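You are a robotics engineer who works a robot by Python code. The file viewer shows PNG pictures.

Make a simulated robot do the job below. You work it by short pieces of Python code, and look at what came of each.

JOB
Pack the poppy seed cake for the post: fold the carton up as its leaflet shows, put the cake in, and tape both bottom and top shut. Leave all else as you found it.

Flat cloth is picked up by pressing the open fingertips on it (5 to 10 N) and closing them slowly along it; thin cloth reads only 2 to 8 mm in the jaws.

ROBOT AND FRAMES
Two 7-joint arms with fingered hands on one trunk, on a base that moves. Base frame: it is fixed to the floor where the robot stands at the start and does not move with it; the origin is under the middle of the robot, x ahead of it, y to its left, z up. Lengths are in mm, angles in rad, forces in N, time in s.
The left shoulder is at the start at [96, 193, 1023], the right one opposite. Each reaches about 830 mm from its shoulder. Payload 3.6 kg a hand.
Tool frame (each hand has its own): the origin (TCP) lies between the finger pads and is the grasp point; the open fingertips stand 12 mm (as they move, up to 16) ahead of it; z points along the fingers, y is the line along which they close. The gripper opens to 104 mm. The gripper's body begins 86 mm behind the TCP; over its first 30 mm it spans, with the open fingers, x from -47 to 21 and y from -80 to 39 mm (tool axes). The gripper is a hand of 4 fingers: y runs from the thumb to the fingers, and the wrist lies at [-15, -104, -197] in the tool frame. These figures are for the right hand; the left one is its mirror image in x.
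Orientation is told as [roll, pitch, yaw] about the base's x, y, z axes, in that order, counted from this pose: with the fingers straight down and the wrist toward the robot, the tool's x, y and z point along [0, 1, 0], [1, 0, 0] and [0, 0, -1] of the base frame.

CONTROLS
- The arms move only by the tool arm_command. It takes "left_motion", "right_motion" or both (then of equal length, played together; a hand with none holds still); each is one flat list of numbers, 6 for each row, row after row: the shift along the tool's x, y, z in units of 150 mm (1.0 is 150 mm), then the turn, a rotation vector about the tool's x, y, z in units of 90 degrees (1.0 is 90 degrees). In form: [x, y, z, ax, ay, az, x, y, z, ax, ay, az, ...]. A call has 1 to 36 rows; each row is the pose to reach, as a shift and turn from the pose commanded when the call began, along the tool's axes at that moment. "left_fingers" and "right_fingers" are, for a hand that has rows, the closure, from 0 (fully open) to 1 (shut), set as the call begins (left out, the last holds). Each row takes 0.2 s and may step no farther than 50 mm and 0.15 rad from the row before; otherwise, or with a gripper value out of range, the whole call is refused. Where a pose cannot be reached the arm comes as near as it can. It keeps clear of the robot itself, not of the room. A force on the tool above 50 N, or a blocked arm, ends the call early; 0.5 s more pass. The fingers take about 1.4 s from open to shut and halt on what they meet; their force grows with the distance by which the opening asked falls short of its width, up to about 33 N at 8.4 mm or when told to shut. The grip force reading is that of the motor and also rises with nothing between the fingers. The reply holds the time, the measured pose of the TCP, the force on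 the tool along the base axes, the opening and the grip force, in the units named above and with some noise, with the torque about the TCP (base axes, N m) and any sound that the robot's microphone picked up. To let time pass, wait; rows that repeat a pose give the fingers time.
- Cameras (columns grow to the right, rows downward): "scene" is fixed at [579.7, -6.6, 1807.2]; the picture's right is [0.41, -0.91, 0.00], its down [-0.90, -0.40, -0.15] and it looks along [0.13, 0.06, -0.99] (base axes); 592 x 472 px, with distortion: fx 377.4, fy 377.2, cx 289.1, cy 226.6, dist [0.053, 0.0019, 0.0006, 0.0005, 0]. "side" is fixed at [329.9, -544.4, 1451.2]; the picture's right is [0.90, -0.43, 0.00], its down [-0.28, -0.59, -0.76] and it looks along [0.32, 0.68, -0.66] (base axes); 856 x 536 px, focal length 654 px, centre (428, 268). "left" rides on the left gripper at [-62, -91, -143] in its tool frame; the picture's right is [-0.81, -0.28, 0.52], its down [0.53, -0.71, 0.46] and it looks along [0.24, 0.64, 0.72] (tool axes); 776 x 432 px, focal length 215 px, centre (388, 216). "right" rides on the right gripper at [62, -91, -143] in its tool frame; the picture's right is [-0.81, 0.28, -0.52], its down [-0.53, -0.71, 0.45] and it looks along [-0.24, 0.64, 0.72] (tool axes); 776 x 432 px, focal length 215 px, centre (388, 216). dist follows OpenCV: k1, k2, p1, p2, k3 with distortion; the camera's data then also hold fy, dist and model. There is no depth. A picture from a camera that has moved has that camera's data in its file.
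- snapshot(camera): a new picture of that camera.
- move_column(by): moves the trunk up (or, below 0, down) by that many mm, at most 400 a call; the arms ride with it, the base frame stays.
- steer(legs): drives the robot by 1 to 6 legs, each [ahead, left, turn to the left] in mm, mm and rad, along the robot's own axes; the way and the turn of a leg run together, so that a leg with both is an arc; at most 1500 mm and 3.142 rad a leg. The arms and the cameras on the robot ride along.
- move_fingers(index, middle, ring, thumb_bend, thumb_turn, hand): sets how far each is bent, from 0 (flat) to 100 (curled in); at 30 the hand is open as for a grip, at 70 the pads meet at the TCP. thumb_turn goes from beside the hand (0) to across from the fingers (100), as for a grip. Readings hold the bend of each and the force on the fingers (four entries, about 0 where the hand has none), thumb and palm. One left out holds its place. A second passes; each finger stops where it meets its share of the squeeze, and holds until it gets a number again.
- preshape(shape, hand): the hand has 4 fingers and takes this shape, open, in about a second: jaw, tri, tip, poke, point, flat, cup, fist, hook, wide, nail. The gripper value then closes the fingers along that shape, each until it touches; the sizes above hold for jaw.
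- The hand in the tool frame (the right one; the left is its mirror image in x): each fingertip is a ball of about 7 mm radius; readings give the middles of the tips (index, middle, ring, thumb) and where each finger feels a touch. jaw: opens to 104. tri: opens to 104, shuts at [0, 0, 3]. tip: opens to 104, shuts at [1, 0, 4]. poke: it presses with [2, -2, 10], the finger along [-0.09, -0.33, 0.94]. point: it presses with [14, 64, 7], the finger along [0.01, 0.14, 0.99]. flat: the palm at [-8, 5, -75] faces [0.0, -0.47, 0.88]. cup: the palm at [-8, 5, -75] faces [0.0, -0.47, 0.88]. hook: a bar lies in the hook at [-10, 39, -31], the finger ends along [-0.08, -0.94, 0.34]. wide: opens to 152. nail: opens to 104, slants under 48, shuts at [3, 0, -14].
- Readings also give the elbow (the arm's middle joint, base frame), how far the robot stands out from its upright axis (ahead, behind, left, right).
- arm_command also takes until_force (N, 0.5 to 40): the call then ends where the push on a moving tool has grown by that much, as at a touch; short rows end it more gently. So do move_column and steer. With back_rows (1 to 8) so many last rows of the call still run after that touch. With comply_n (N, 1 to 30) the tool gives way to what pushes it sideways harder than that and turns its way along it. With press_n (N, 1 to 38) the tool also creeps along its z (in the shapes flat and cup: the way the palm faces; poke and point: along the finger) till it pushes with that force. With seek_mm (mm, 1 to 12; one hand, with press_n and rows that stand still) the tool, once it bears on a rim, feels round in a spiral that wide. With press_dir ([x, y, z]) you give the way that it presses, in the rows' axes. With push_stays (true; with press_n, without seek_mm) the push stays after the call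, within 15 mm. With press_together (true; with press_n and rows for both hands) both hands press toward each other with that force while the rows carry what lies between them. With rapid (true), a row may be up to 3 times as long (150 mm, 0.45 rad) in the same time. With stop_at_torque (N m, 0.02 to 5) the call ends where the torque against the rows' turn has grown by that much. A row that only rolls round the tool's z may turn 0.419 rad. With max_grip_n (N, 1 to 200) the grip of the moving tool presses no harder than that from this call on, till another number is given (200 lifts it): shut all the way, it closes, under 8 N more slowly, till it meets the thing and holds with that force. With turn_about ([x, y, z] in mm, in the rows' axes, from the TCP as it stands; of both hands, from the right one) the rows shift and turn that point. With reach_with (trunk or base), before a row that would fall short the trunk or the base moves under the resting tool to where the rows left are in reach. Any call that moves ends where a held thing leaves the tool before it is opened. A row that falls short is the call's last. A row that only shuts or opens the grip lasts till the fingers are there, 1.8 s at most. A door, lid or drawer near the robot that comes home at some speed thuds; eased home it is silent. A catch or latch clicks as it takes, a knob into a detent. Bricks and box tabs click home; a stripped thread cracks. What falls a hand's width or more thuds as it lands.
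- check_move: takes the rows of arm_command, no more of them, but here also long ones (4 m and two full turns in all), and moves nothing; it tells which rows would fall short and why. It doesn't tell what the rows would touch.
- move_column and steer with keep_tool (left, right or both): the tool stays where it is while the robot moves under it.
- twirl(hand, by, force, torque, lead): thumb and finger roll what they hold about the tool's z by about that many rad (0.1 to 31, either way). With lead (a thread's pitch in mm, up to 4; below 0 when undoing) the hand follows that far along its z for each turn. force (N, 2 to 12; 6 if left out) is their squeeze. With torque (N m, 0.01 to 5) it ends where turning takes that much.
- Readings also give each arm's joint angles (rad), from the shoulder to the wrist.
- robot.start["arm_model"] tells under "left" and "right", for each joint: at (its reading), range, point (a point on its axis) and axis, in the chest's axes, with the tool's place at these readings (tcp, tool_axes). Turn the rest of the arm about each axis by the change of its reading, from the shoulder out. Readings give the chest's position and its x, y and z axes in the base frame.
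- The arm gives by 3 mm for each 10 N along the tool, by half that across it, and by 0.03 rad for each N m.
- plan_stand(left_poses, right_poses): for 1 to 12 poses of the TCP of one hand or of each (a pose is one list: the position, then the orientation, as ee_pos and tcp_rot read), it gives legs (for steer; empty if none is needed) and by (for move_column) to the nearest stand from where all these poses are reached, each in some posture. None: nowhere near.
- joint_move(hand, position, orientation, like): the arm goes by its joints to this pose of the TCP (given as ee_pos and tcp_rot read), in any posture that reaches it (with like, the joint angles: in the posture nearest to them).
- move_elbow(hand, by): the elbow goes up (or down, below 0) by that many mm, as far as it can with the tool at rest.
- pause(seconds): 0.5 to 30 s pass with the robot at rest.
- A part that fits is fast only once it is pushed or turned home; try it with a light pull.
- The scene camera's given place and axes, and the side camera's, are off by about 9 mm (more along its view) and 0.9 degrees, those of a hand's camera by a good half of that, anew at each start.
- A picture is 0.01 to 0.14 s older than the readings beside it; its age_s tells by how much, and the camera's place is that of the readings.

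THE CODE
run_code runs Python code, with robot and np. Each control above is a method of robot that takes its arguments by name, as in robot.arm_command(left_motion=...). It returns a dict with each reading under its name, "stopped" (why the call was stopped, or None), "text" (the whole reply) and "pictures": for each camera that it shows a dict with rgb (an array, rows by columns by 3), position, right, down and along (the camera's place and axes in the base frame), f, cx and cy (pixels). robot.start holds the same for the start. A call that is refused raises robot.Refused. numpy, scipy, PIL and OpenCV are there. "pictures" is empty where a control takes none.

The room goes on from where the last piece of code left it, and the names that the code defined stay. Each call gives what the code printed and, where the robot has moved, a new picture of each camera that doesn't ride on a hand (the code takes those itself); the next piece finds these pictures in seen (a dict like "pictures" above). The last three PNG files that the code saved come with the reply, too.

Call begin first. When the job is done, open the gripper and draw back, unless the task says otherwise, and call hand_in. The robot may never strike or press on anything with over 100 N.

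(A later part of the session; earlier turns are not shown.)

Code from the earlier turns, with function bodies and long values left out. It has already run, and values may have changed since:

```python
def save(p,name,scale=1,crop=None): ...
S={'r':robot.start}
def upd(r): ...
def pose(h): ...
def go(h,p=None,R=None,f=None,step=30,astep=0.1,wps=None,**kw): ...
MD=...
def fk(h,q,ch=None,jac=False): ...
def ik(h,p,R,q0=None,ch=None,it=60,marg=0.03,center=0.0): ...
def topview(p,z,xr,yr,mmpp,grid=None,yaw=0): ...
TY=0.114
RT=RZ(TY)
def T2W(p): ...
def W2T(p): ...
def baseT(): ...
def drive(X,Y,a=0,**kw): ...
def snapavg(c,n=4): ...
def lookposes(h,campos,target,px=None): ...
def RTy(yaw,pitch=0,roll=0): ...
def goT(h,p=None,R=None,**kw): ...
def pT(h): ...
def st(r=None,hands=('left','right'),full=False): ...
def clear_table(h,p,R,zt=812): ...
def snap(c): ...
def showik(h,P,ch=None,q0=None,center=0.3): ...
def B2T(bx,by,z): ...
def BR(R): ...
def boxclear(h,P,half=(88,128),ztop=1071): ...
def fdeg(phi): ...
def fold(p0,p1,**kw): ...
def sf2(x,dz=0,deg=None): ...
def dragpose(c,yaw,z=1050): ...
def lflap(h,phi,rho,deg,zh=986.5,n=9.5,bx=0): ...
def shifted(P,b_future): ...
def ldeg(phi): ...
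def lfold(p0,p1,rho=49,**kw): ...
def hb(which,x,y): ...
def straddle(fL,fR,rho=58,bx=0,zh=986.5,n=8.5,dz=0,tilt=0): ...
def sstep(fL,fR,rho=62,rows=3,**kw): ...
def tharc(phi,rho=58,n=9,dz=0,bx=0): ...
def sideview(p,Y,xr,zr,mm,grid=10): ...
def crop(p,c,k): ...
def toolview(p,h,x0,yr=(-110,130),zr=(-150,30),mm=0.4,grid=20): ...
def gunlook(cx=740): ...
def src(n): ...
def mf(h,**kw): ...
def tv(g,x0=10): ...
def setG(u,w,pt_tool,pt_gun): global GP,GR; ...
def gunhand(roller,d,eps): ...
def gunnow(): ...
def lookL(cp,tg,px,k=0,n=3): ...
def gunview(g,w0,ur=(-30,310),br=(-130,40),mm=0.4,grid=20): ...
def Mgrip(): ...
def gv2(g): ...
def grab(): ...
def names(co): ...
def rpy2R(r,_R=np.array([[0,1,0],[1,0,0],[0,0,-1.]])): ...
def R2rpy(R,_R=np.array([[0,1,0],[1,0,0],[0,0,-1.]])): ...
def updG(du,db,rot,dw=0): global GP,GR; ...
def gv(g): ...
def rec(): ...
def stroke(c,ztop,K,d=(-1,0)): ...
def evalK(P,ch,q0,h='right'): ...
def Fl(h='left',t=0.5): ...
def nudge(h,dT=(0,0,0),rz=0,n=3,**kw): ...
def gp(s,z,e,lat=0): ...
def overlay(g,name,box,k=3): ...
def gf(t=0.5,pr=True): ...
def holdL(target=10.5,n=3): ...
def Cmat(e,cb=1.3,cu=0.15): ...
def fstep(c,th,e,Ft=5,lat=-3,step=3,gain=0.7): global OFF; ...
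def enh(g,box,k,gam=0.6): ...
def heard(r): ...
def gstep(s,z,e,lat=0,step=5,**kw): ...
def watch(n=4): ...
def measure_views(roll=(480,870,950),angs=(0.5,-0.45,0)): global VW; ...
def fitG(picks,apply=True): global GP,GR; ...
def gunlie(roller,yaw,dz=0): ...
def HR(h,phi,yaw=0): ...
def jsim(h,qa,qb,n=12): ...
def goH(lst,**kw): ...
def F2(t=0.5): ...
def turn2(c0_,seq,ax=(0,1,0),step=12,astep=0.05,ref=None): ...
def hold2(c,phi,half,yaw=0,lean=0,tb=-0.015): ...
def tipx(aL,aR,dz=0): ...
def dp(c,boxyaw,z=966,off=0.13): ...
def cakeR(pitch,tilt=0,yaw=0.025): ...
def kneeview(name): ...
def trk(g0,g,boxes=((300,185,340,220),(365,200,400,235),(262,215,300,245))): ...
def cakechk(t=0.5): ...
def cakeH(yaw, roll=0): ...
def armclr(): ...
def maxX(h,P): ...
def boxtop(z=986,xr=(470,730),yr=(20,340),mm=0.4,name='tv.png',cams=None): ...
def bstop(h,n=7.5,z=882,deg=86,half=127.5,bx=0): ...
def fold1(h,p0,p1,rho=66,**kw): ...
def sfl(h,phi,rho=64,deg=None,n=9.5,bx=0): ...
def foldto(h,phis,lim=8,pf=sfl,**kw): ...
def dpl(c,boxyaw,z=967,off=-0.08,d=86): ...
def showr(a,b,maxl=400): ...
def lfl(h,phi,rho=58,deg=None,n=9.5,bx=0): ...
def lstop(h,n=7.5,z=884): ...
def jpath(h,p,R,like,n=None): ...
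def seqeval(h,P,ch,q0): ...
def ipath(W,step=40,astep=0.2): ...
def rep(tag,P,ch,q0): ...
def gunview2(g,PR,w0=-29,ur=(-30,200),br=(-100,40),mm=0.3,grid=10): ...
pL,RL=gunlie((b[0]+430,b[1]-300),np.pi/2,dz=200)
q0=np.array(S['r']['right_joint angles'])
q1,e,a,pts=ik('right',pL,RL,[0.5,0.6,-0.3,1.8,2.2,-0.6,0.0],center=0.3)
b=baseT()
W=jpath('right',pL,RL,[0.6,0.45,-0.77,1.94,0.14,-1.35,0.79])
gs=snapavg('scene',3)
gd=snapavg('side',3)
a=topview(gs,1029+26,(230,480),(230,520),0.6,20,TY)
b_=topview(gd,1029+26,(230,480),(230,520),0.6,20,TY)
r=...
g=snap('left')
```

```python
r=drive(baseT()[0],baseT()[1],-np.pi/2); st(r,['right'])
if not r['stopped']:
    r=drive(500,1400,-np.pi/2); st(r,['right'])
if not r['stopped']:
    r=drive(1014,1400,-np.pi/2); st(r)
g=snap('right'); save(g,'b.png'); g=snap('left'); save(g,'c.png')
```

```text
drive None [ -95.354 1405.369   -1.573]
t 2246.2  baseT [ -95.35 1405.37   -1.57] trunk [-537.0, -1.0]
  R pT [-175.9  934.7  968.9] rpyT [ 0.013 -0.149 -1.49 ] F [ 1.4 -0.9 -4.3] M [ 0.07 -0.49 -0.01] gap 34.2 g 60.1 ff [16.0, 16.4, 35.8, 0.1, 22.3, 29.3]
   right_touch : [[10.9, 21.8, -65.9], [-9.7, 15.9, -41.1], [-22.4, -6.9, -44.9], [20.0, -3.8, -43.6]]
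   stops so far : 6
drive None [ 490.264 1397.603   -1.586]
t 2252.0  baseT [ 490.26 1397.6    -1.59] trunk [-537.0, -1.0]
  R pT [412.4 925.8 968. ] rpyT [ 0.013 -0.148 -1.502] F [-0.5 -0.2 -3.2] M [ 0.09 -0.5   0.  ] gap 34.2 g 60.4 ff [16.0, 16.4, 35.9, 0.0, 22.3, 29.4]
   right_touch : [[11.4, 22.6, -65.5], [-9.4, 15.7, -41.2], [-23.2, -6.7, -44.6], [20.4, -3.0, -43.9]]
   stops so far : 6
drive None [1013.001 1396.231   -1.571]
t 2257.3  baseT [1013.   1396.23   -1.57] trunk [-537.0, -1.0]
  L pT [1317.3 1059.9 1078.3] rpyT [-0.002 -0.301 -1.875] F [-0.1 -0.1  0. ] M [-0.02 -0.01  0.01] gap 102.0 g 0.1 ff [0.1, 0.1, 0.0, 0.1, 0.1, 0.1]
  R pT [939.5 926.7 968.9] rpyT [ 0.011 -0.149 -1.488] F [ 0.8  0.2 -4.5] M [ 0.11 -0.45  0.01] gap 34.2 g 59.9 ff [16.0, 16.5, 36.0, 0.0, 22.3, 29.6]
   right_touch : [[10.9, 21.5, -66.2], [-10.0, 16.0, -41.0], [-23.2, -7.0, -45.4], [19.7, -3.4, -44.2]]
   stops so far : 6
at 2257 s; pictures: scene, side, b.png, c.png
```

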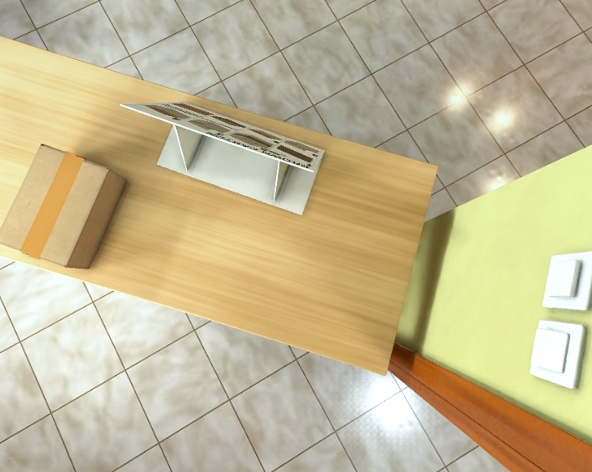

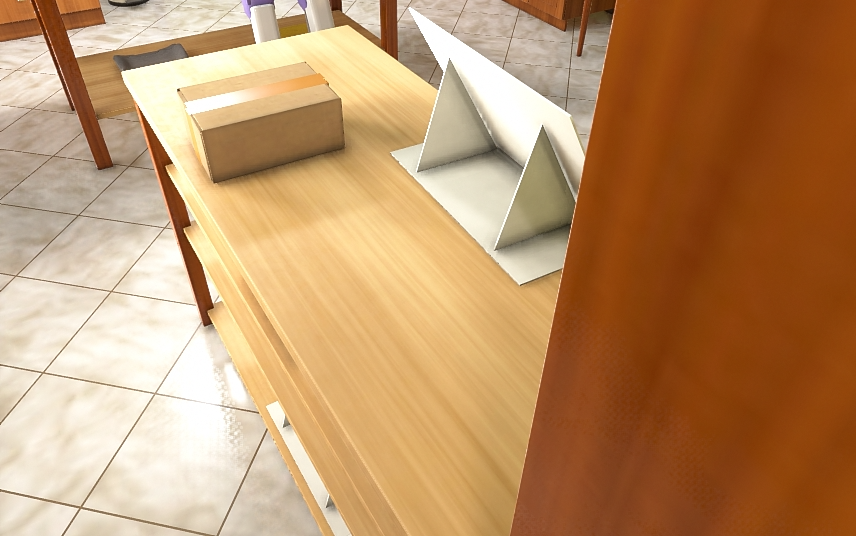

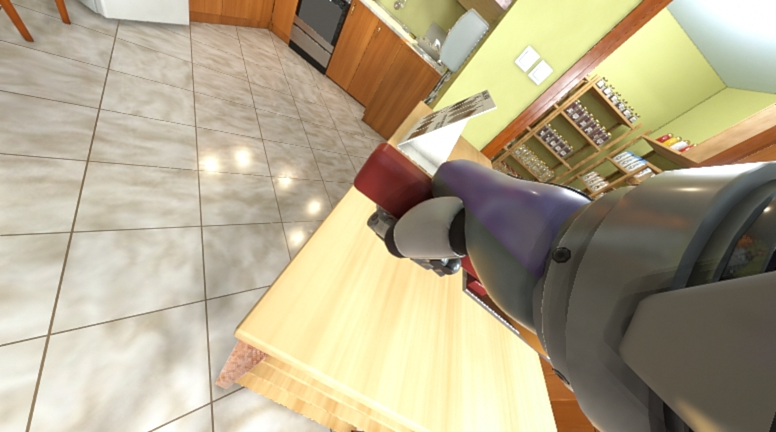

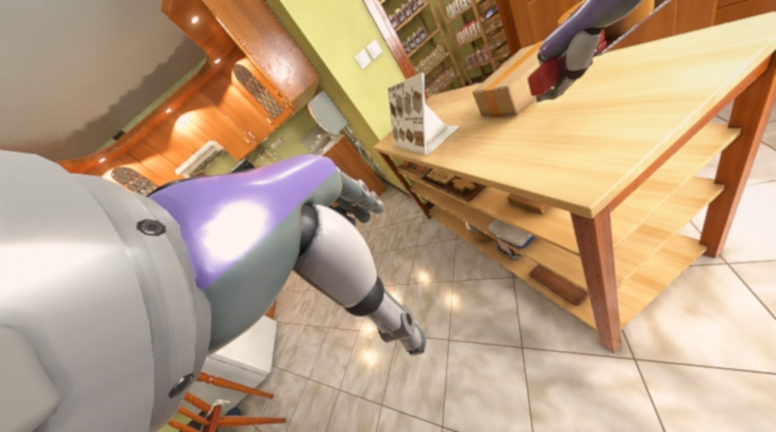

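```python
r=drive(1014,1261,-np.pi/2); st(r,full=True)
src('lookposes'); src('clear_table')
o=lookposes('left',T2W([1080,660,1010]),T2W([720,520,860]),(560,150))
for x in o[:5]: print(round(x[0],2),W2T(x[1]).round(),np.round(R2rpy(RT.T@x[2]),2),x[3].round(2),round(clear_table('left',x[1],x[2])))
```

```text
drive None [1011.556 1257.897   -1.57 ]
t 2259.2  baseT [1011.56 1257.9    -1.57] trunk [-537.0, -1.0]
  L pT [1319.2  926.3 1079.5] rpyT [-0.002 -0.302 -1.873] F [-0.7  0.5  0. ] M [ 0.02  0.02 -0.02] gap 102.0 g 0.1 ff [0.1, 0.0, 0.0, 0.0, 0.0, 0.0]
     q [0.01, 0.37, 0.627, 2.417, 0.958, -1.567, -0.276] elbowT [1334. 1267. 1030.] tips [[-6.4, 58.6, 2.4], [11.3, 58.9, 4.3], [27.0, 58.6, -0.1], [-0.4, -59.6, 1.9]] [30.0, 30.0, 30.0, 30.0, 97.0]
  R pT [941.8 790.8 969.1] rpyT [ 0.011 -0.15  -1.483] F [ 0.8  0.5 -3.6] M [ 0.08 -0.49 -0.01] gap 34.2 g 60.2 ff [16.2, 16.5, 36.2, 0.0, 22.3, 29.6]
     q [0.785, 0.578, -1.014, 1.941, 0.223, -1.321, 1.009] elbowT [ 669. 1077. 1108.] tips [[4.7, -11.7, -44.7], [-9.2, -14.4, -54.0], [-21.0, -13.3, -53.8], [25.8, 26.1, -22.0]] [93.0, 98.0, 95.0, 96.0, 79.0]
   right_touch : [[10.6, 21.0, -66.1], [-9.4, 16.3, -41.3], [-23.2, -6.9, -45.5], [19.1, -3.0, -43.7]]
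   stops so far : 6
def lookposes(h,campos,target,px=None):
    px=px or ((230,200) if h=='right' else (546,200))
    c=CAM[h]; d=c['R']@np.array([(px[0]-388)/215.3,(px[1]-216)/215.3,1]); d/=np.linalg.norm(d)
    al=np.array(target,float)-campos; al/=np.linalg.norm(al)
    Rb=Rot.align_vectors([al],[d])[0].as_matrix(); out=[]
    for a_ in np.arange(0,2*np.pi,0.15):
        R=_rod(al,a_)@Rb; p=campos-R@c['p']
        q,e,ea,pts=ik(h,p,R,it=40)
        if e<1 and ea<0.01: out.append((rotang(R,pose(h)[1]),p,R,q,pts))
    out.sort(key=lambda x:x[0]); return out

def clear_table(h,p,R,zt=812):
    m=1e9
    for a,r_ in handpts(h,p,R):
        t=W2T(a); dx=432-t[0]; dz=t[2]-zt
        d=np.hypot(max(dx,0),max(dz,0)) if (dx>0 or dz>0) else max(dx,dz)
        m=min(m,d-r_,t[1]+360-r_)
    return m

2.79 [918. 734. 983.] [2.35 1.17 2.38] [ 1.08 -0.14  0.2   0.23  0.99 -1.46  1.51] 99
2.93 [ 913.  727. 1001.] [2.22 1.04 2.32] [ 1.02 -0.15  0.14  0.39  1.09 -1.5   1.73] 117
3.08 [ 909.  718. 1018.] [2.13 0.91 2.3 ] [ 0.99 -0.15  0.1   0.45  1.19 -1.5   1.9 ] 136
at 2259 s; pictures: scene, side
```

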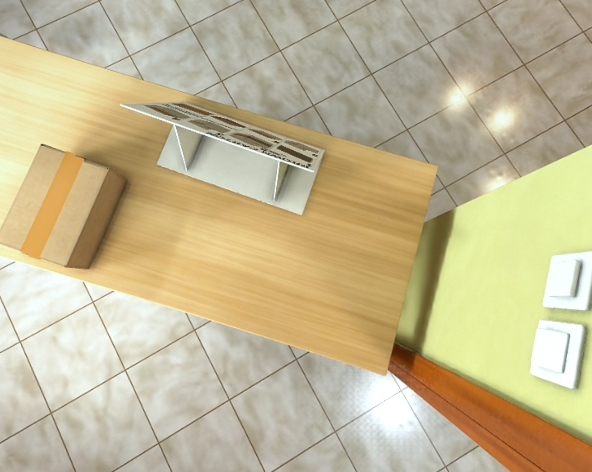

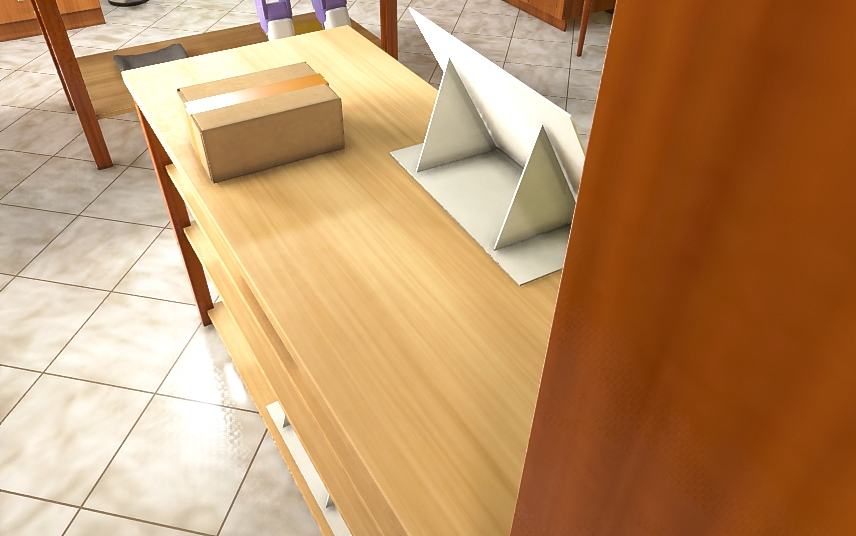

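```python
for dz in (100,25,0):
    p,R=gunlie((832,895),0,dz); print(W2T(p).round(1),np.round(R2rpy(RT.T@R),3)); showik('right',[(p,R)])
go('right',*gunlie((832,895),0,120),step=20); st(hands=['right'],full=True)
g=snapavg('left',3); save(g,'c.png',1.5)
```

```text
[1065.3  858.6  867.9] [ 0.015 -0.15  -1.481]
r err 0.0 0.0 q [ 0.54  0.22 -1.12  1.72 -0.21 -1.3   1.11] elb [ 778. 1121. 1036.] wr [1036.  989. 1047.]
[1065.3  858.6  792.9] [ 0.015 -0.15  -1.481]
r err 0.0 0.0 q [ 0.49  0.18 -1.15  1.46 -0.32 -1.08  1.22] elb [ 792. 1135. 1028.] wr [1036.  989.  972.]
[1065.3  858.6  767.9] [ 0.015 -0.15  -1.481]
r err 0.0 0.0 q [ 0.48  0.16 -1.16  1.36 -0.35 -1.    1.26] elb [ 800. 1137. 1026.] wr [1036.  989.  947.]
t 2262.0  baseT [1011.62 1257.59   -1.57] trunk [-537.0, -1.0]
  R pT [1064.2  859.   889.9] rpyT [ 0.011 -0.15  -1.483] F [ 0.4 -0.2 -4.4] M [ 0.06 -0.51 -0.01] gap 34.2 g 60.8 ff [16.0, 16.4, 36.6, 0.0, 22.3, 29.7]
   right_touch : [[11.1, 21.3, -66.7], [-10.7, 15.8, -41.8], [-22.6, -7.1, -44.3], [19.0, -3.2, -43.6]]
   stops so far : 6
t 2262.0  baseT [1011.62 1257.59   -1.57] trunk [-537.0, -1.0]
  R pT [1064.2  859.   889.9] rpyT [ 0.011 -0.15  -1.483] F [ 0.4 -0.2 -4.4] M [ 0.06 -0.51 -0.01] gap 34.2 g 60.8 ff [16.0, 16.4, 36.6, 0.0, 22.3, 29.7]
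     q [0.637, 0.26, -1.208, 1.78, -0.138, -1.379, 1.182] elbowT [ 769. 1098. 1052.] tips [[4.7, -11.7, -44.7], [-9.2, -14.4, -54.0], [-21.0, -13.3, -53.8], [25.8, 26.1, -22.0]] [93.0, 98.0, 95.0, 96.0, 79.0]
   right_touch : [[11.1, 21.3, -66.7], [-10.7, 15.8, -41.8], [-22.6, -7.1, -44.3], [19.0, -3.2, -43.6]]
   stops so far : 6
at 2262 s; pictures: scene, side, c.png
```

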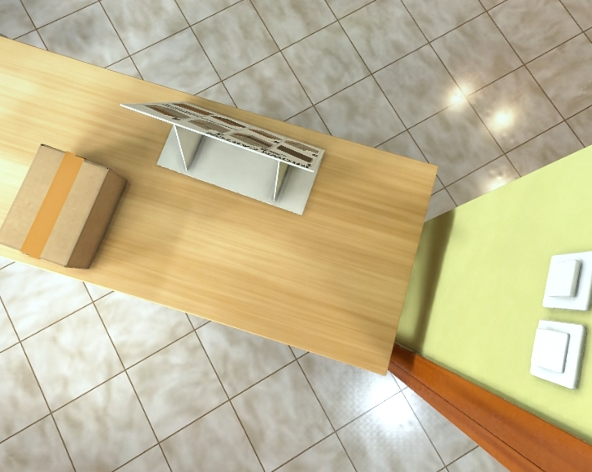

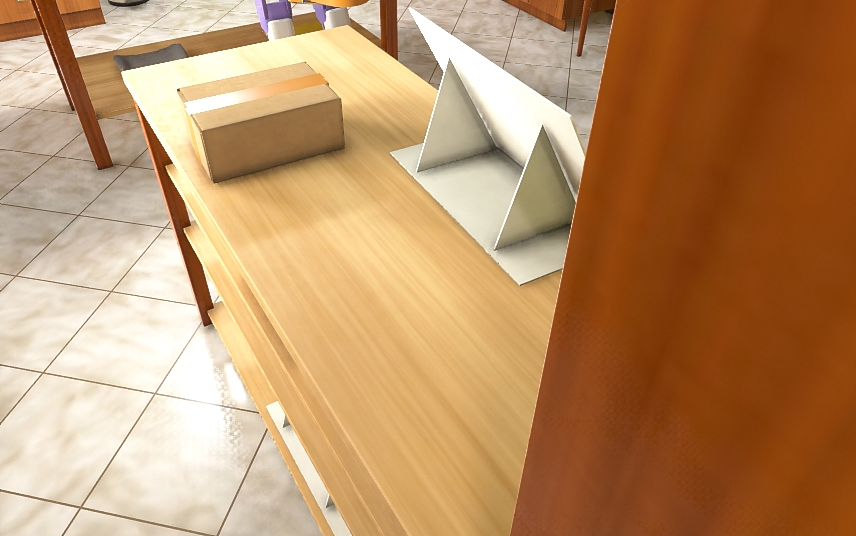

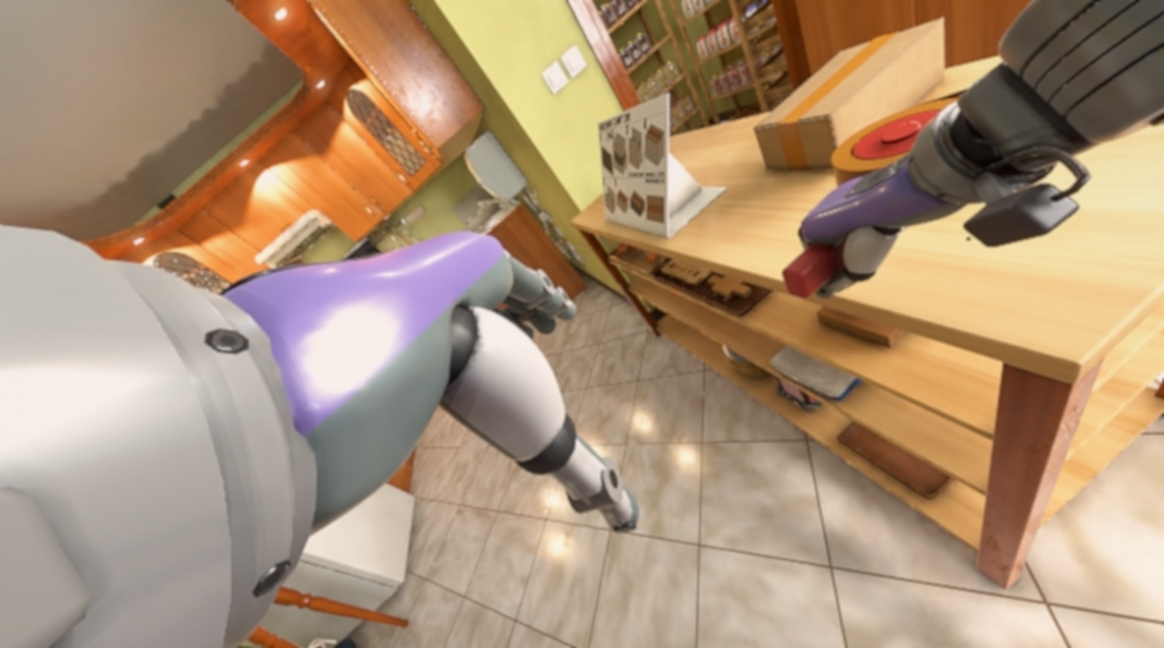

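```python
a=topview(g,800,(850,1150),(650,1050),0.7,50,TY)
go('right',*gunlie((832,895),0,35),step=12,until_force=3); 
upd(robot.pause(seconds=0.6)); st(hands=['right'])
g2=snapavg('left',3); save(g2,'c.png',3,(440,0,776,260))
save(a,'a.png')
g3=snapavg('right',2); save(g3,'b.png',1.3)
```

```text
t 2265.9  baseT [1011.62 1257.59   -1.57] trunk [-537.0, -1.0]
  R pT [1067.7  857.8  801.4] rpyT [ 0.019 -0.149 -1.485] F [-0.8  0.2 -3.6] M [ 0.09 -0.48  0.  ] gap 34.2 g 61.0 ff [15.8, 16.3, 36.8, 0.0, 22.3, 30.1]
   right_touch : [[11.2, 22.4, -65.7], [-10.3, 14.6, -40.5], [-22.8, -7.3, -44.4], [18.8, -3.6, -43.2]]
   stops so far : 6
t 2266.6  baseT [1011.62 1257.59   -1.57] trunk [-537.0, -1.0]
  R pT [1067.5  857.9  801.5] rpyT [ 0.019 -0.149 -1.487] F [-0.1 -0.1 -4. ] M [ 0.08 -0.49  0.03] gap 34.2 g 60.5 ff [15.8, 16.2, 36.8, 0.0, 22.3, 30.2]
   right_touch : [[10.7, 22.2, -65.8], [-10.2, 16.0, -40.7], [-23.2, -7.1, -45.0], [19.1, -3.6, -45.5]]
   stops so far : 6
at 2267 s; pictures: scene, side, c.png, a.png, b.png
```

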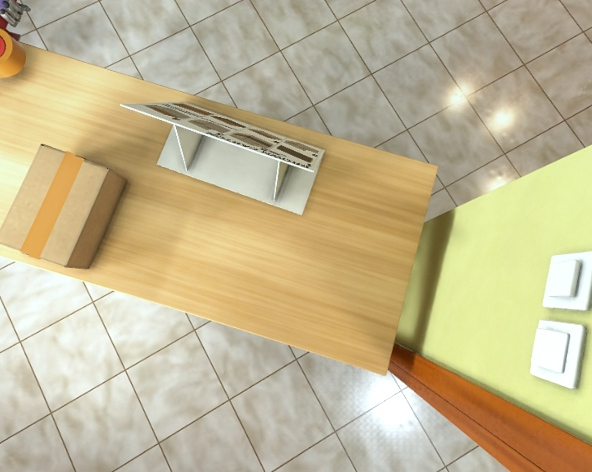

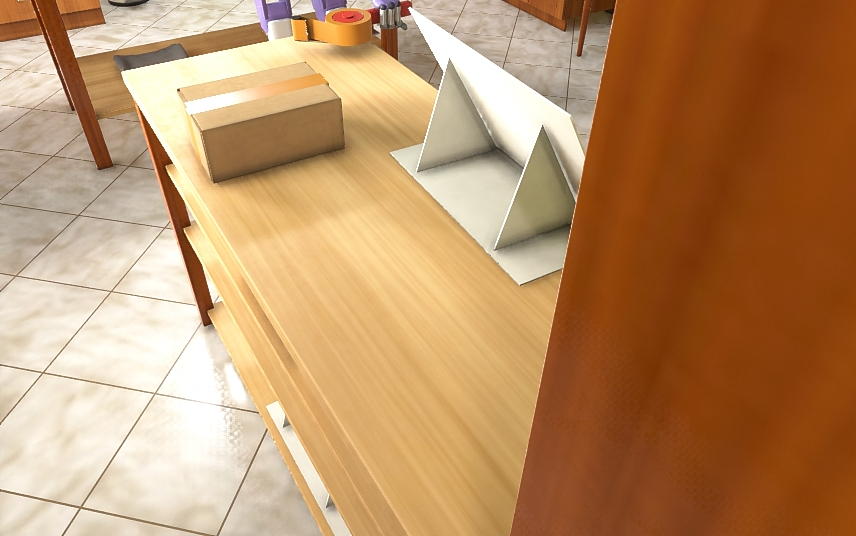

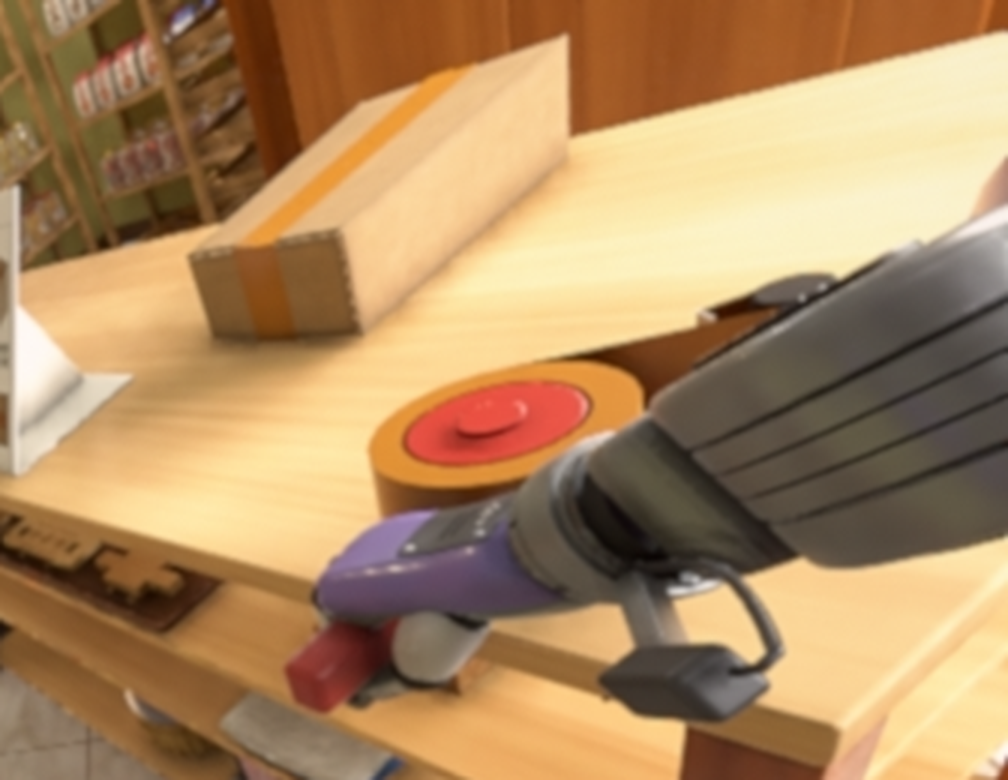

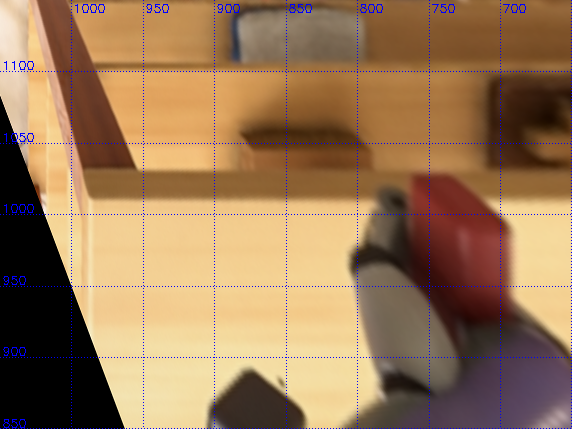

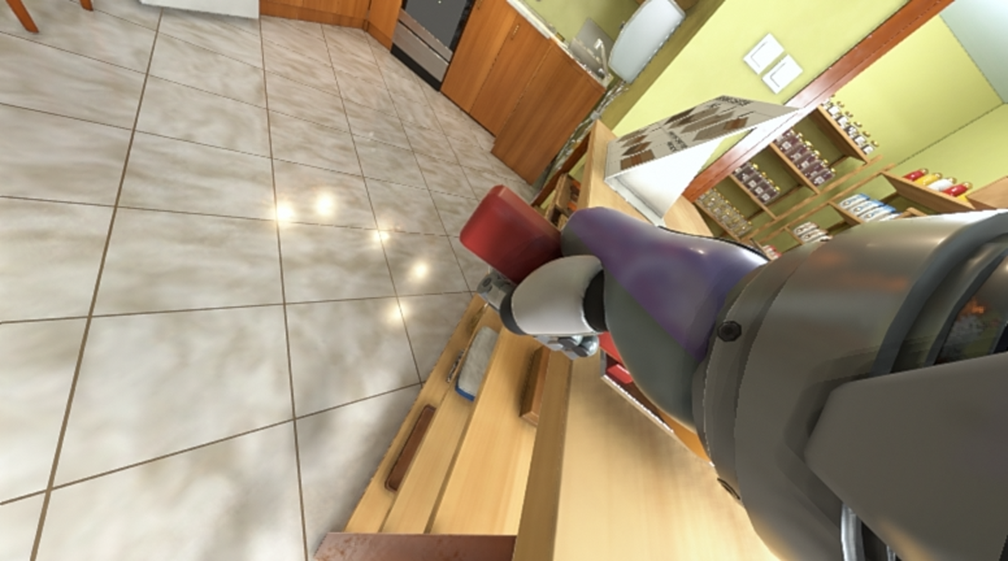

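```python
def rd(tag=''):
    r=upd(robot.pause(seconds=0.6)); F=W2T(r['right_mean force']); M=W2T(r['right_moment'])
    print(tag,pT('right').round(1),'F',F.round(1),'M',M.round(2),r['right_finger forces']); return F,M
for dz in (22,16,12,9,6,4,2,0,-2,-4,-6,-8):
    r=go('right',*gunlie((831,895),0,dz),step=6,quiet=True)
    F,M=rd(dz)
    if r['stopped'] or F[2]>-1.5: print(r['stopped']); break
g2=snapavg('left',3); save(g2,'c.png',3,(440,0,776,260))
```

```text
22 [1065.   858.5  792.8] F [ 0.  -0.1 -4. ] M [ 0.09 -0.49 -0.03] [15.8, 16.3, 36.8, 0.0, 22.3, 30.1]
16 [1062.8  858.6  781.8] F [ 0.2  0.1 -4. ] M [ 0.1  -0.48 -0.02] [15.8, 16.3, 36.8, 0.0, 22.3, 30.2]
12 [1064.5  857.5  780.7] F [ 0.3  0.1 -4. ] M [ 0.12 -0.52 -0.01] [15.8, 16.3, 36.9, 0.1, 22.3, 30.4]
9 [1063.4  860.2  777.3] F [-0.1  0.1 -3.8] M [ 0.1  -0.47 -0.04] [15.8, 16.3, 36.9, 0.1, 22.4, 30.2]
6 [1065.4  858.1  773.4] F [ 0.2  0.  -4.1] M [ 0.13 -0.41 -0.02] [15.7, 16.2, 36.5, 0.1, 22.7, 30.1]
4 [1063.3  857.3  772.1] F [-0.2  0.2 -3.1] M [ 0.1  -0.2  -0.01] [16.4, 15.9, 35.8, 0.0, 23.5, 30.1]
2 [1066.4  859.2  769.9] F [-0.5  0.1 -1.8] M [0.17 0.03 0.06] [16.8, 15.6, 34.8, 0.0, 24.7, 30.1]
0 [1063.5  859.9  769.4] F [1.1 0.5 2.5] M [0.1  0.1  0.01] [17.0, 15.3, 33.8, 0.0, 24.1, 32.4]
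None
at 2277 s; pictures: scene, side, c.png
```

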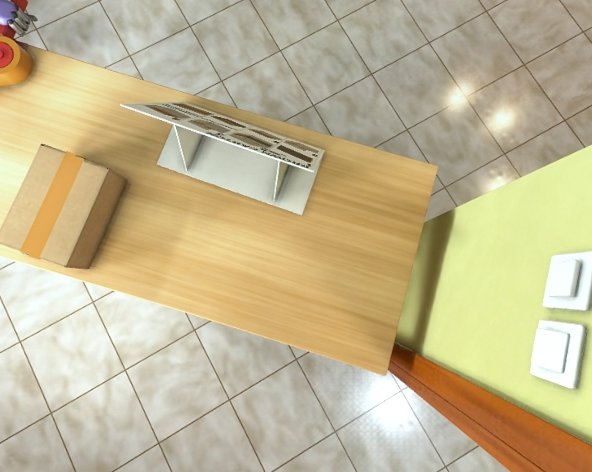

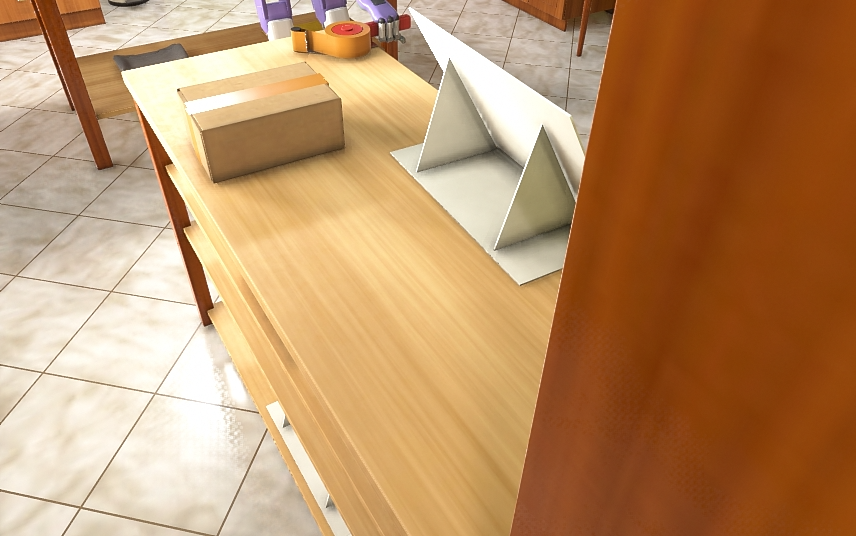

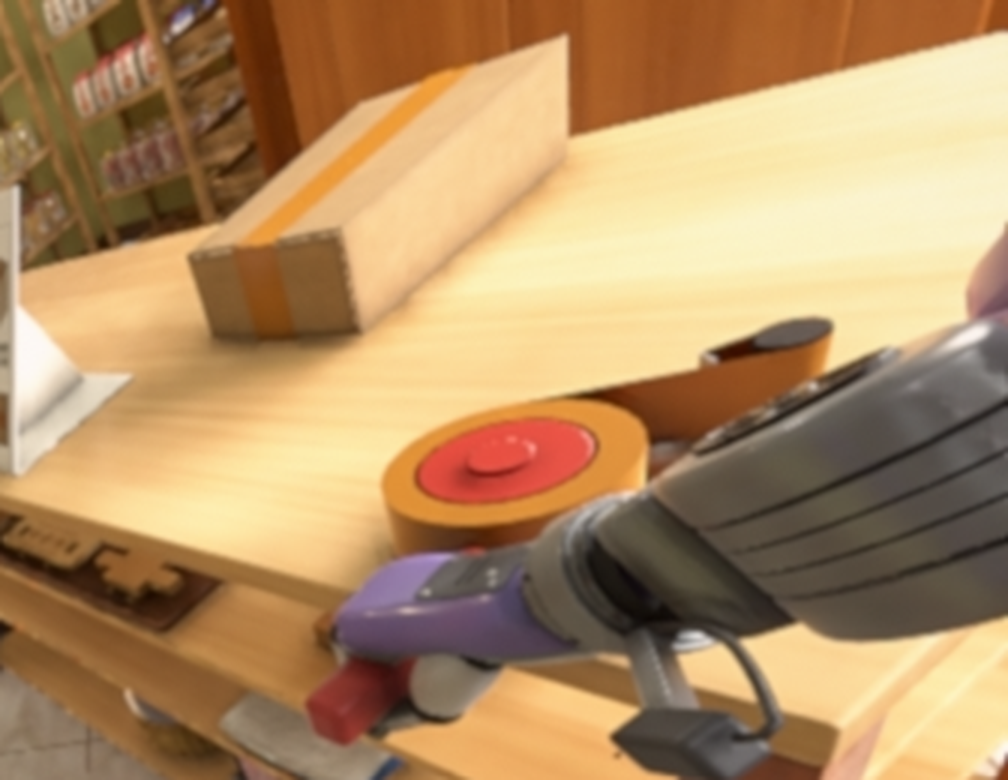

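```python
mf('right',thumb_bend=80,thumb_turn=72)
mf('right',thumb_bend=60,thumb_turn=72)
mf('right',thumb_bend=30,thumb_turn=72)
for v in (92,88,80):
    mf('right',index=min(v,90) if v>88 else v-2,middle=v+2 if v>88 else v,ring=v)
rd('rel')
g2=snapavg('left',3); save(g2,'c.png',3,(440,0,776,260))
g3=snapavg('right',2); save(g3,'b.png',1.3)
```

```text
bend [93.0, 98.0, 95.0, 80.0, 73.0] ff [11.8, 14.1, 37.0, 0.0, 0.1, 24.4] tips [[4.9, -12.9, -45.9], [-8.5, -14.5, -53.5], [-21.2, -13.6, -53.9], [37.4, -1.0, -5.3]] F [1.2 0.1 1.5] M [-0.04, -0.04, -0.04] [[10.1, 21.3, -64.9], [-10.2, 15.6, -41.0], [-21.9, -6.8, -45.1], None]
bend [93.0, 98.0, 95.0, 37.0, 76.0] ff [11.7, 14.1, 37.1, 0.0, 0.0, 24.4] tips [[4.9, -12.9, -45.9], [-8.5, -14.5, -53.5], [-21.2, -13.6, -53.9], [36.0, -21.1, -2.2]] F [1.1 0.9 2.6] M [-0.01, -0.06, -0.07] [[10.6, 21.0, -65.5], [-10.6, 16.2, -41.2], [-21.1, -7.4, -44.9], None]
bend [93.0, 98.0, 95.0, 33.0, 71.0] ff [11.7, 14.1, 37.1, 0.1, 0.0, 24.4] tips [[4.9, -12.9, -45.9], [-8.5, -14.5, -53.5], [-21.2, -13.6, -53.9], [41.5, -58.7, -5.0]] F [1.1 1.  2.8] M [-0.01, -0.09, -0.05] [[10.2, 21.3, -64.8], [-10.3, 16.3, -40.5], [-21.5, -6.5, -44.5], None]
bend [91.0, 94.0, 94.0, 33.0, 72.0] ff [3.0, 1.2, 18.6, 0.0, 0.1, 16.0] tips [[3.7, -13.7, -41.1], [-8.3, -17.4, -46.5], [-20.9, -14.0, -51.2], [42.4, -61.1, -5.2]] F [ 1.1 -1.   2.5] M [-0.13, -0.12, 0.02] [[11.2, 20.7, -70.2], [-9.9, 14.5, -41.1], [-22.3, -7.9, -45.2], None]
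bend [87.0, 88.0, 89.0, 33.0, 72.0] ff [2.6, 0.1, 1.5, 0.0, 0.0, 6.4] tips [[5.1, -15.9, -31.6], [-9.2, -17.6, -33.8], [-20.9, -16.8, -40.0], [42.4, -61.1, -5.2]] F [ 0.3 -1.7  4.5] M [-0.03, -0.01, -0.01] [[9.5, 18.9, -60.2], None, [-29.8, 14.0, -41.0], None]
bend [79.0, 80.0, 81.0, 33.0, 72.0] ff [1.9, 0.0, 0.1, 0.0, 0.0, 5.7] tips [[5.5, -10.2, -12.3], [-10.2, -9.6, -16.0], [-23.0, -13.0, -20.9], [42.4, -61.1, -5.2]] F [ 0.7 -0.3  5.5] M [-0.05, 0.06, -0.01] [[11.3, 20.7, -68.0], None, None, None]
rel [1063.6  859.4  770.5] F [ 0.4 -0.3  5.4] M [-0.05 -0.03  0.  ] [3.3, 0.0, 0.2, 0.0, 0.0, 5.4]
at 2284 s; pictures: scene, side, c.png, b.png
```

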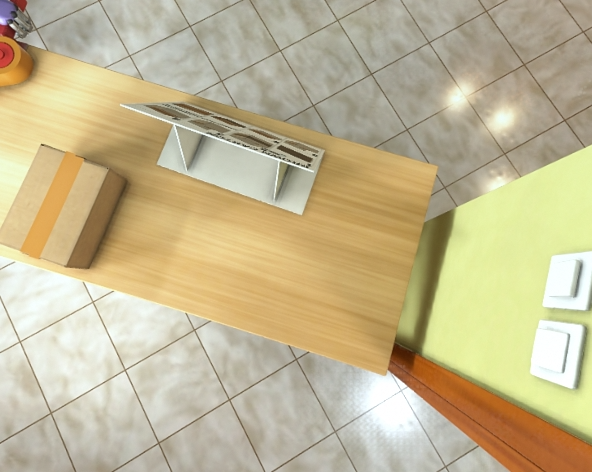

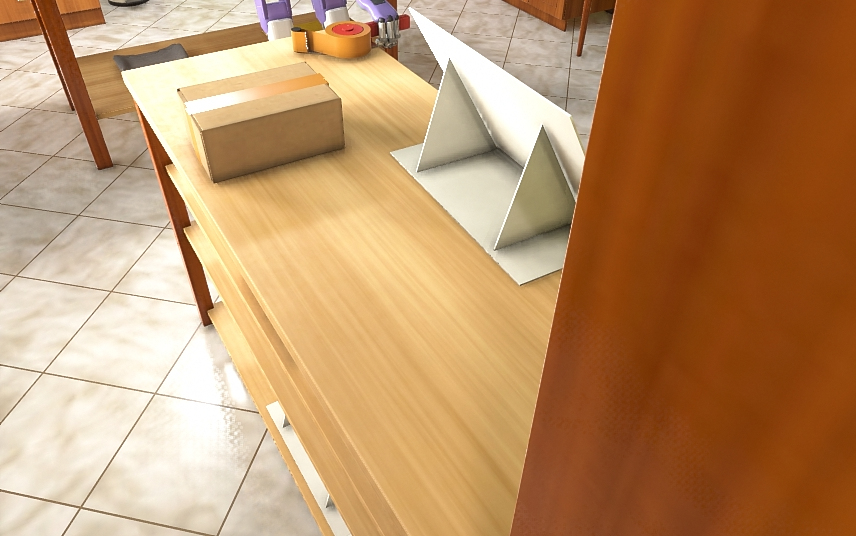

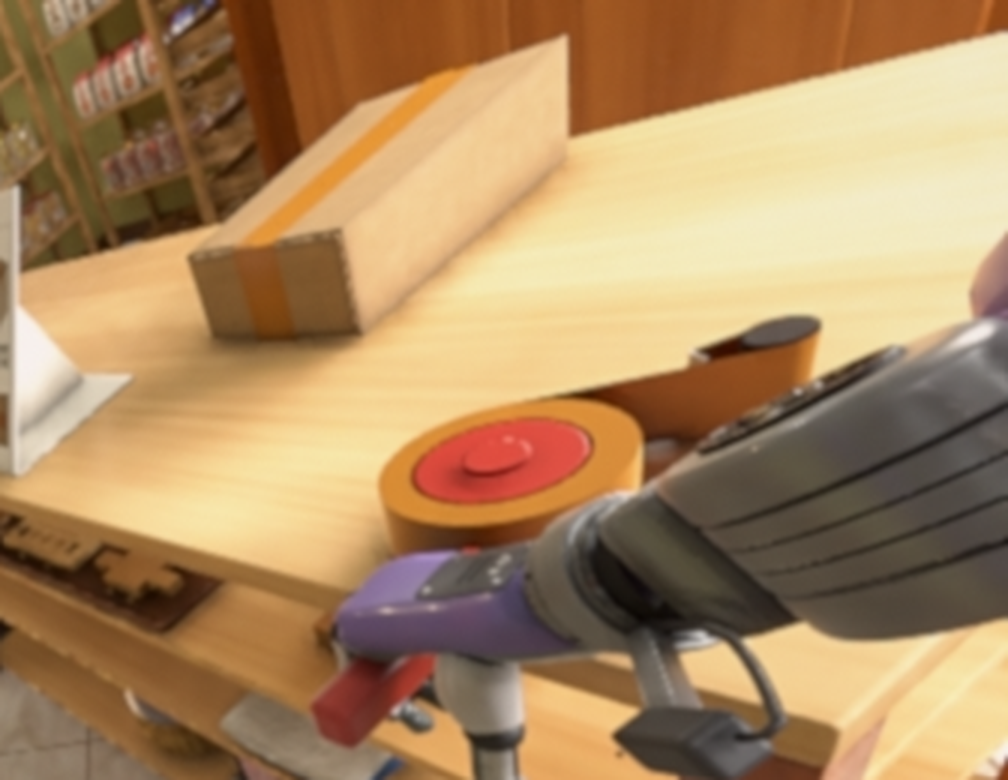

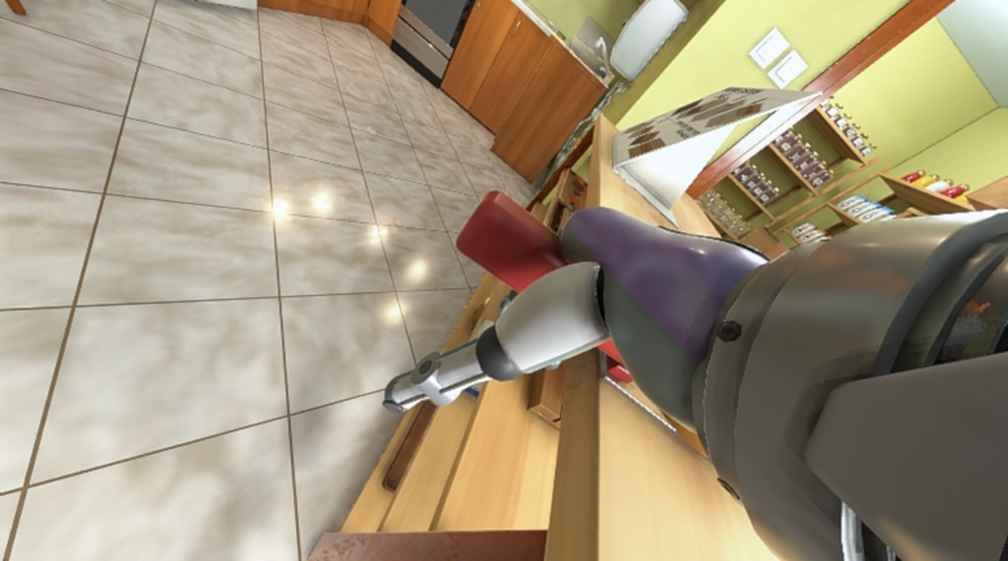

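```python
p0=pT('right').copy(); R0=pose('right')[1]
goT('right',p0+[0,0,2.5],R0,step=2,quiet=True); rd('up')
mf('right',index=62,middle=62,ring=62)
mf('right',index=35,middle=35,ring=35)
goT('right',p0+[0,0,8],R0,step=3,quiet=True); rd('up')
r=goT('right',p0+[0,-5,45],R0,step=6,until_force=2,quiet=True); print(r['stopped']); rd('up')
g2=snapavg('left',3); save(g2,'c.png',3,(440,0,776,260))
g3=snapavg('right',2); save(g3,'b.png',1.3)
```

```text
up [1062.2  859.6  772.2] F [ 0.3 -0.6  0.3] M [-0.01 -0.02 -0.02] [0.0, 0.0, 0.1, 0.1, 0.1, 0.6]
bend [62.0, 62.0, 62.0, 34.0, 71.0] ff [0.1, 0.1, 0.0, 0.0, 0.1, 0.0] tips [[5.8, 17.6, 3.9], [-11.5, 17.4, 4.9], [-28.0, 16.9, 0.1], [42.4, -61.1, -5.2]] F [-0.8  0.  -1.2] M [-0.01, 0.0, -0.01] None
bend [35.0, 35.0, 35.0, 33.0, 71.0] ff [0.1, 0.1, 0.0, 0.0, 0.1, 0.0] tips [[6.1, 51.8, 4.5], [-11.5, 53.4, 4.0], [-27.3, 54.0, 0.3], [42.4, -61.1, -5.2]] F [0.1 0.2 0.1] M [0.01, -0.02, 0.02] None
up [1062.8  859.2  778.9] F [ 0.1 -0.2  0.2] M [0.02 0.01 0.01] [0.0, 0.1, 0.1, 0.0, 0.1, 0.0]
None
up [1064.9  857.4  813.2] F [ 0.1 -0.1  0.5] M [0.01 0.02 0.  ] [0.1, 0.0, 0.0, 0.1, 0.0, 0.0]
at 2293 s; pictures: scene, side, c.png, b.png
```

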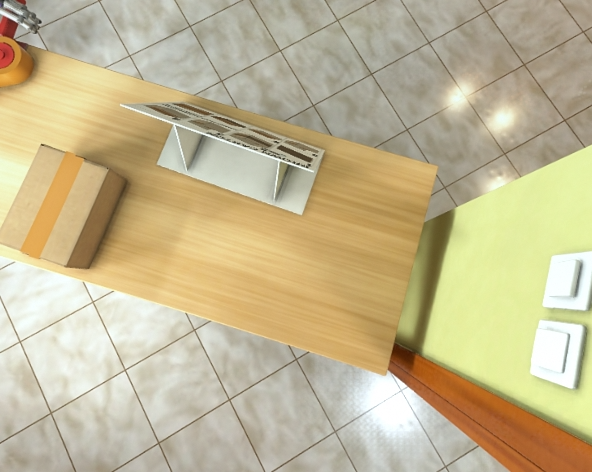

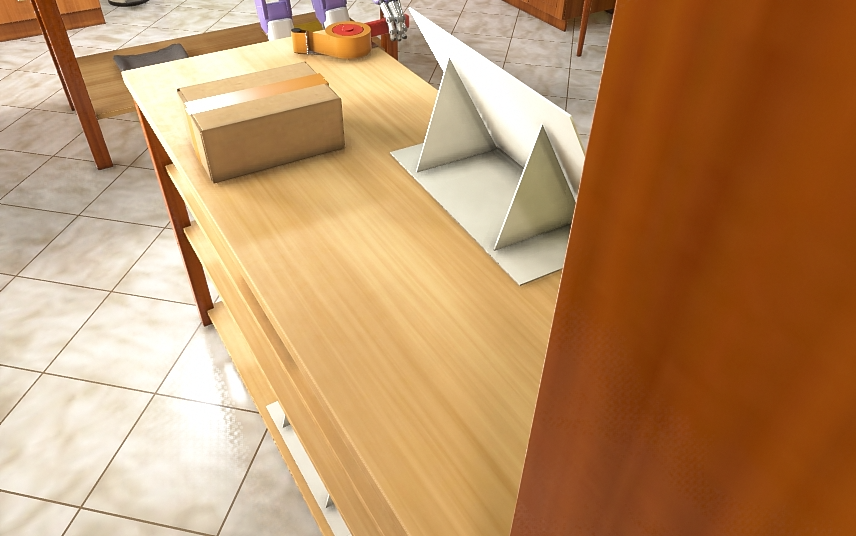

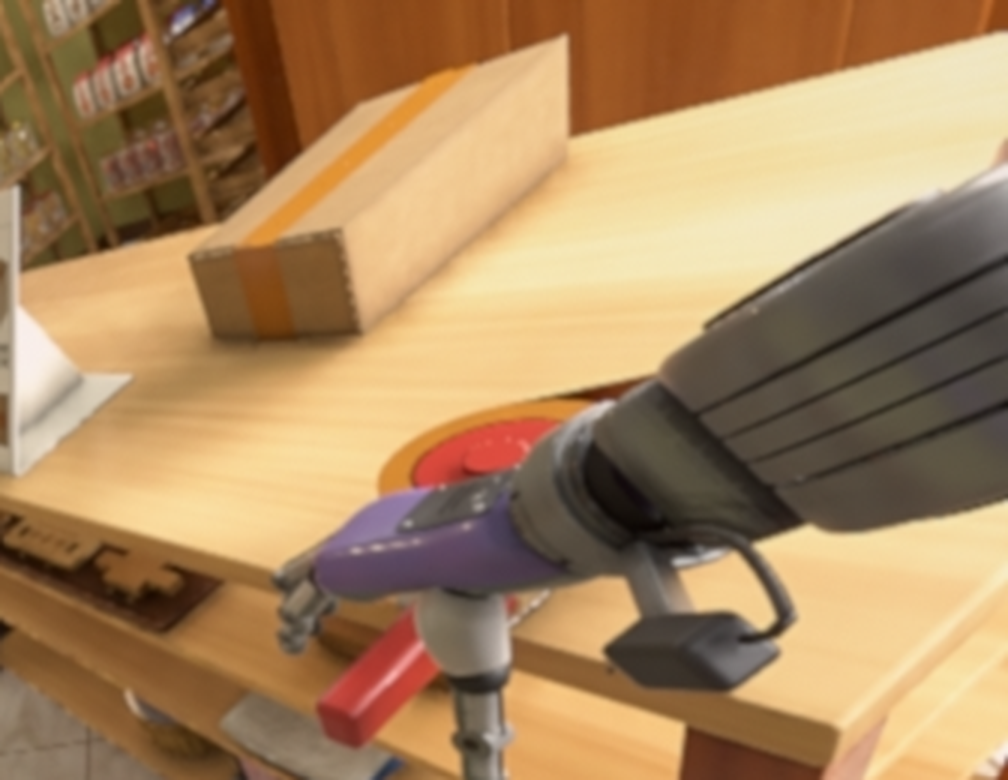

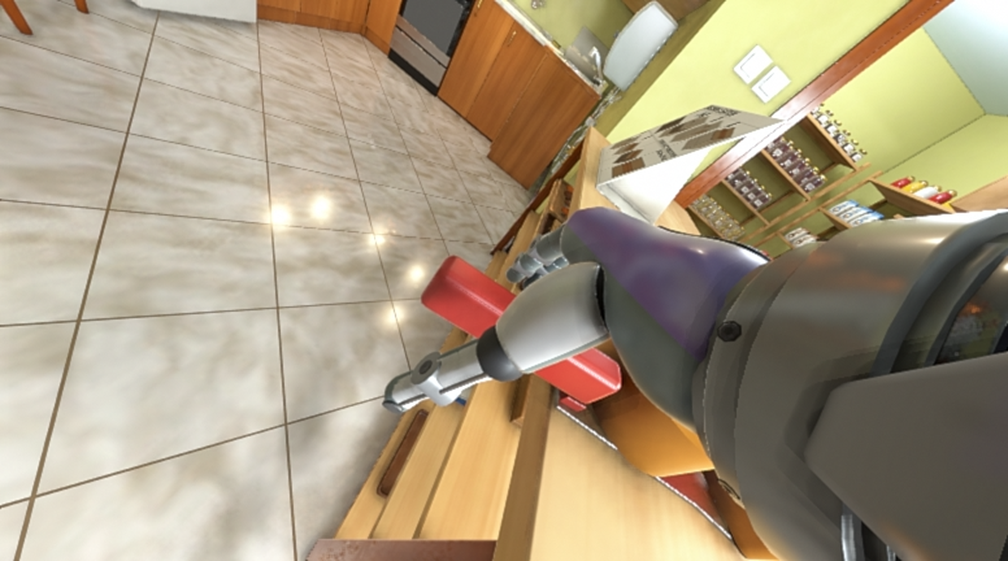

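```python
r=goT('right',p0+[0,-5,150],R0,step=12,until_force=2,quiet=True); print(r['stopped'])
r=upd(robot.preshape(shape='jaw',hand='right')); st(r,['right'],True)
g=gunlook(970)
if g is not None:
    st(hands=['right'],full=True)
    save(g,'b.png',1.3)
    save(np.hstack([topview(g,845,(790,1150),(750,950),0.5,20,TY),topview(g,855,(790,1150),(750,950),0.5,20,TY)]),'a.png')
```

```text
None
t 2298.6  baseT [1011.62 1257.59   -1.57] trunk [-536.0, 0.0]
  R pT [1062.4  855.   920.8] rpyT [ 0.009 -0.152 -1.483] F [1.3 0.3 0. ] M [-0.   -0.02 -0.01] gap 95.0 g 0.1 ff [0.1, 0.0, 0.0, 0.0, 0.0, 0.0]
     q [0.668, 0.262, -1.173, 1.855, -0.101, -1.456, 1.133] elbowT [ 768. 1088. 1057.] tips [[6.6, 57.7, 3.0], [-11.4, 59.7, 3.7], [-27.2, 60.3, -0.5], [0.3, -59.8, 0.9]] [31.0, 30.0, 30.0, 35.0, 98.0]
   stops so far : 6
rot 0.46 clear 147 tips T [[895.0, 770.0, 967.0], [878.0, 766.0, 970.0], [863.0, 762.0, 977.0], [879.0, 883.0, 999.0]]
t 2301.3  baseT [1011.62 1257.59   -1.57] trunk [-536.0, 0.0]
  R pT [884.6 822.6 986.3] rpyT [-0.214  0.245 -1.48 ] F [-0.6  0.5  0.1] M [-0.02  0.03  0.02] gap 95.5 g 0.0 ff [0.0, 0.0, 0.0, 0.1, 0.0, 0.0]
     q [0.902, 0.531, -0.918, 1.864, 0.524, -1.756, 0.712] elbowT [ 684. 1049. 1128.] tips [[6.6, 57.7, 3.0], [-11.4, 59.7, 3.7], [-27.2, 60.3, -0.5], [0.3, -59.8, 0.9]] [31.0, 30.0, 30.0, 34.0, 97.0]
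   stops so far : 6
at 2302 s; pictures: scene, side, b.png, a.png
```

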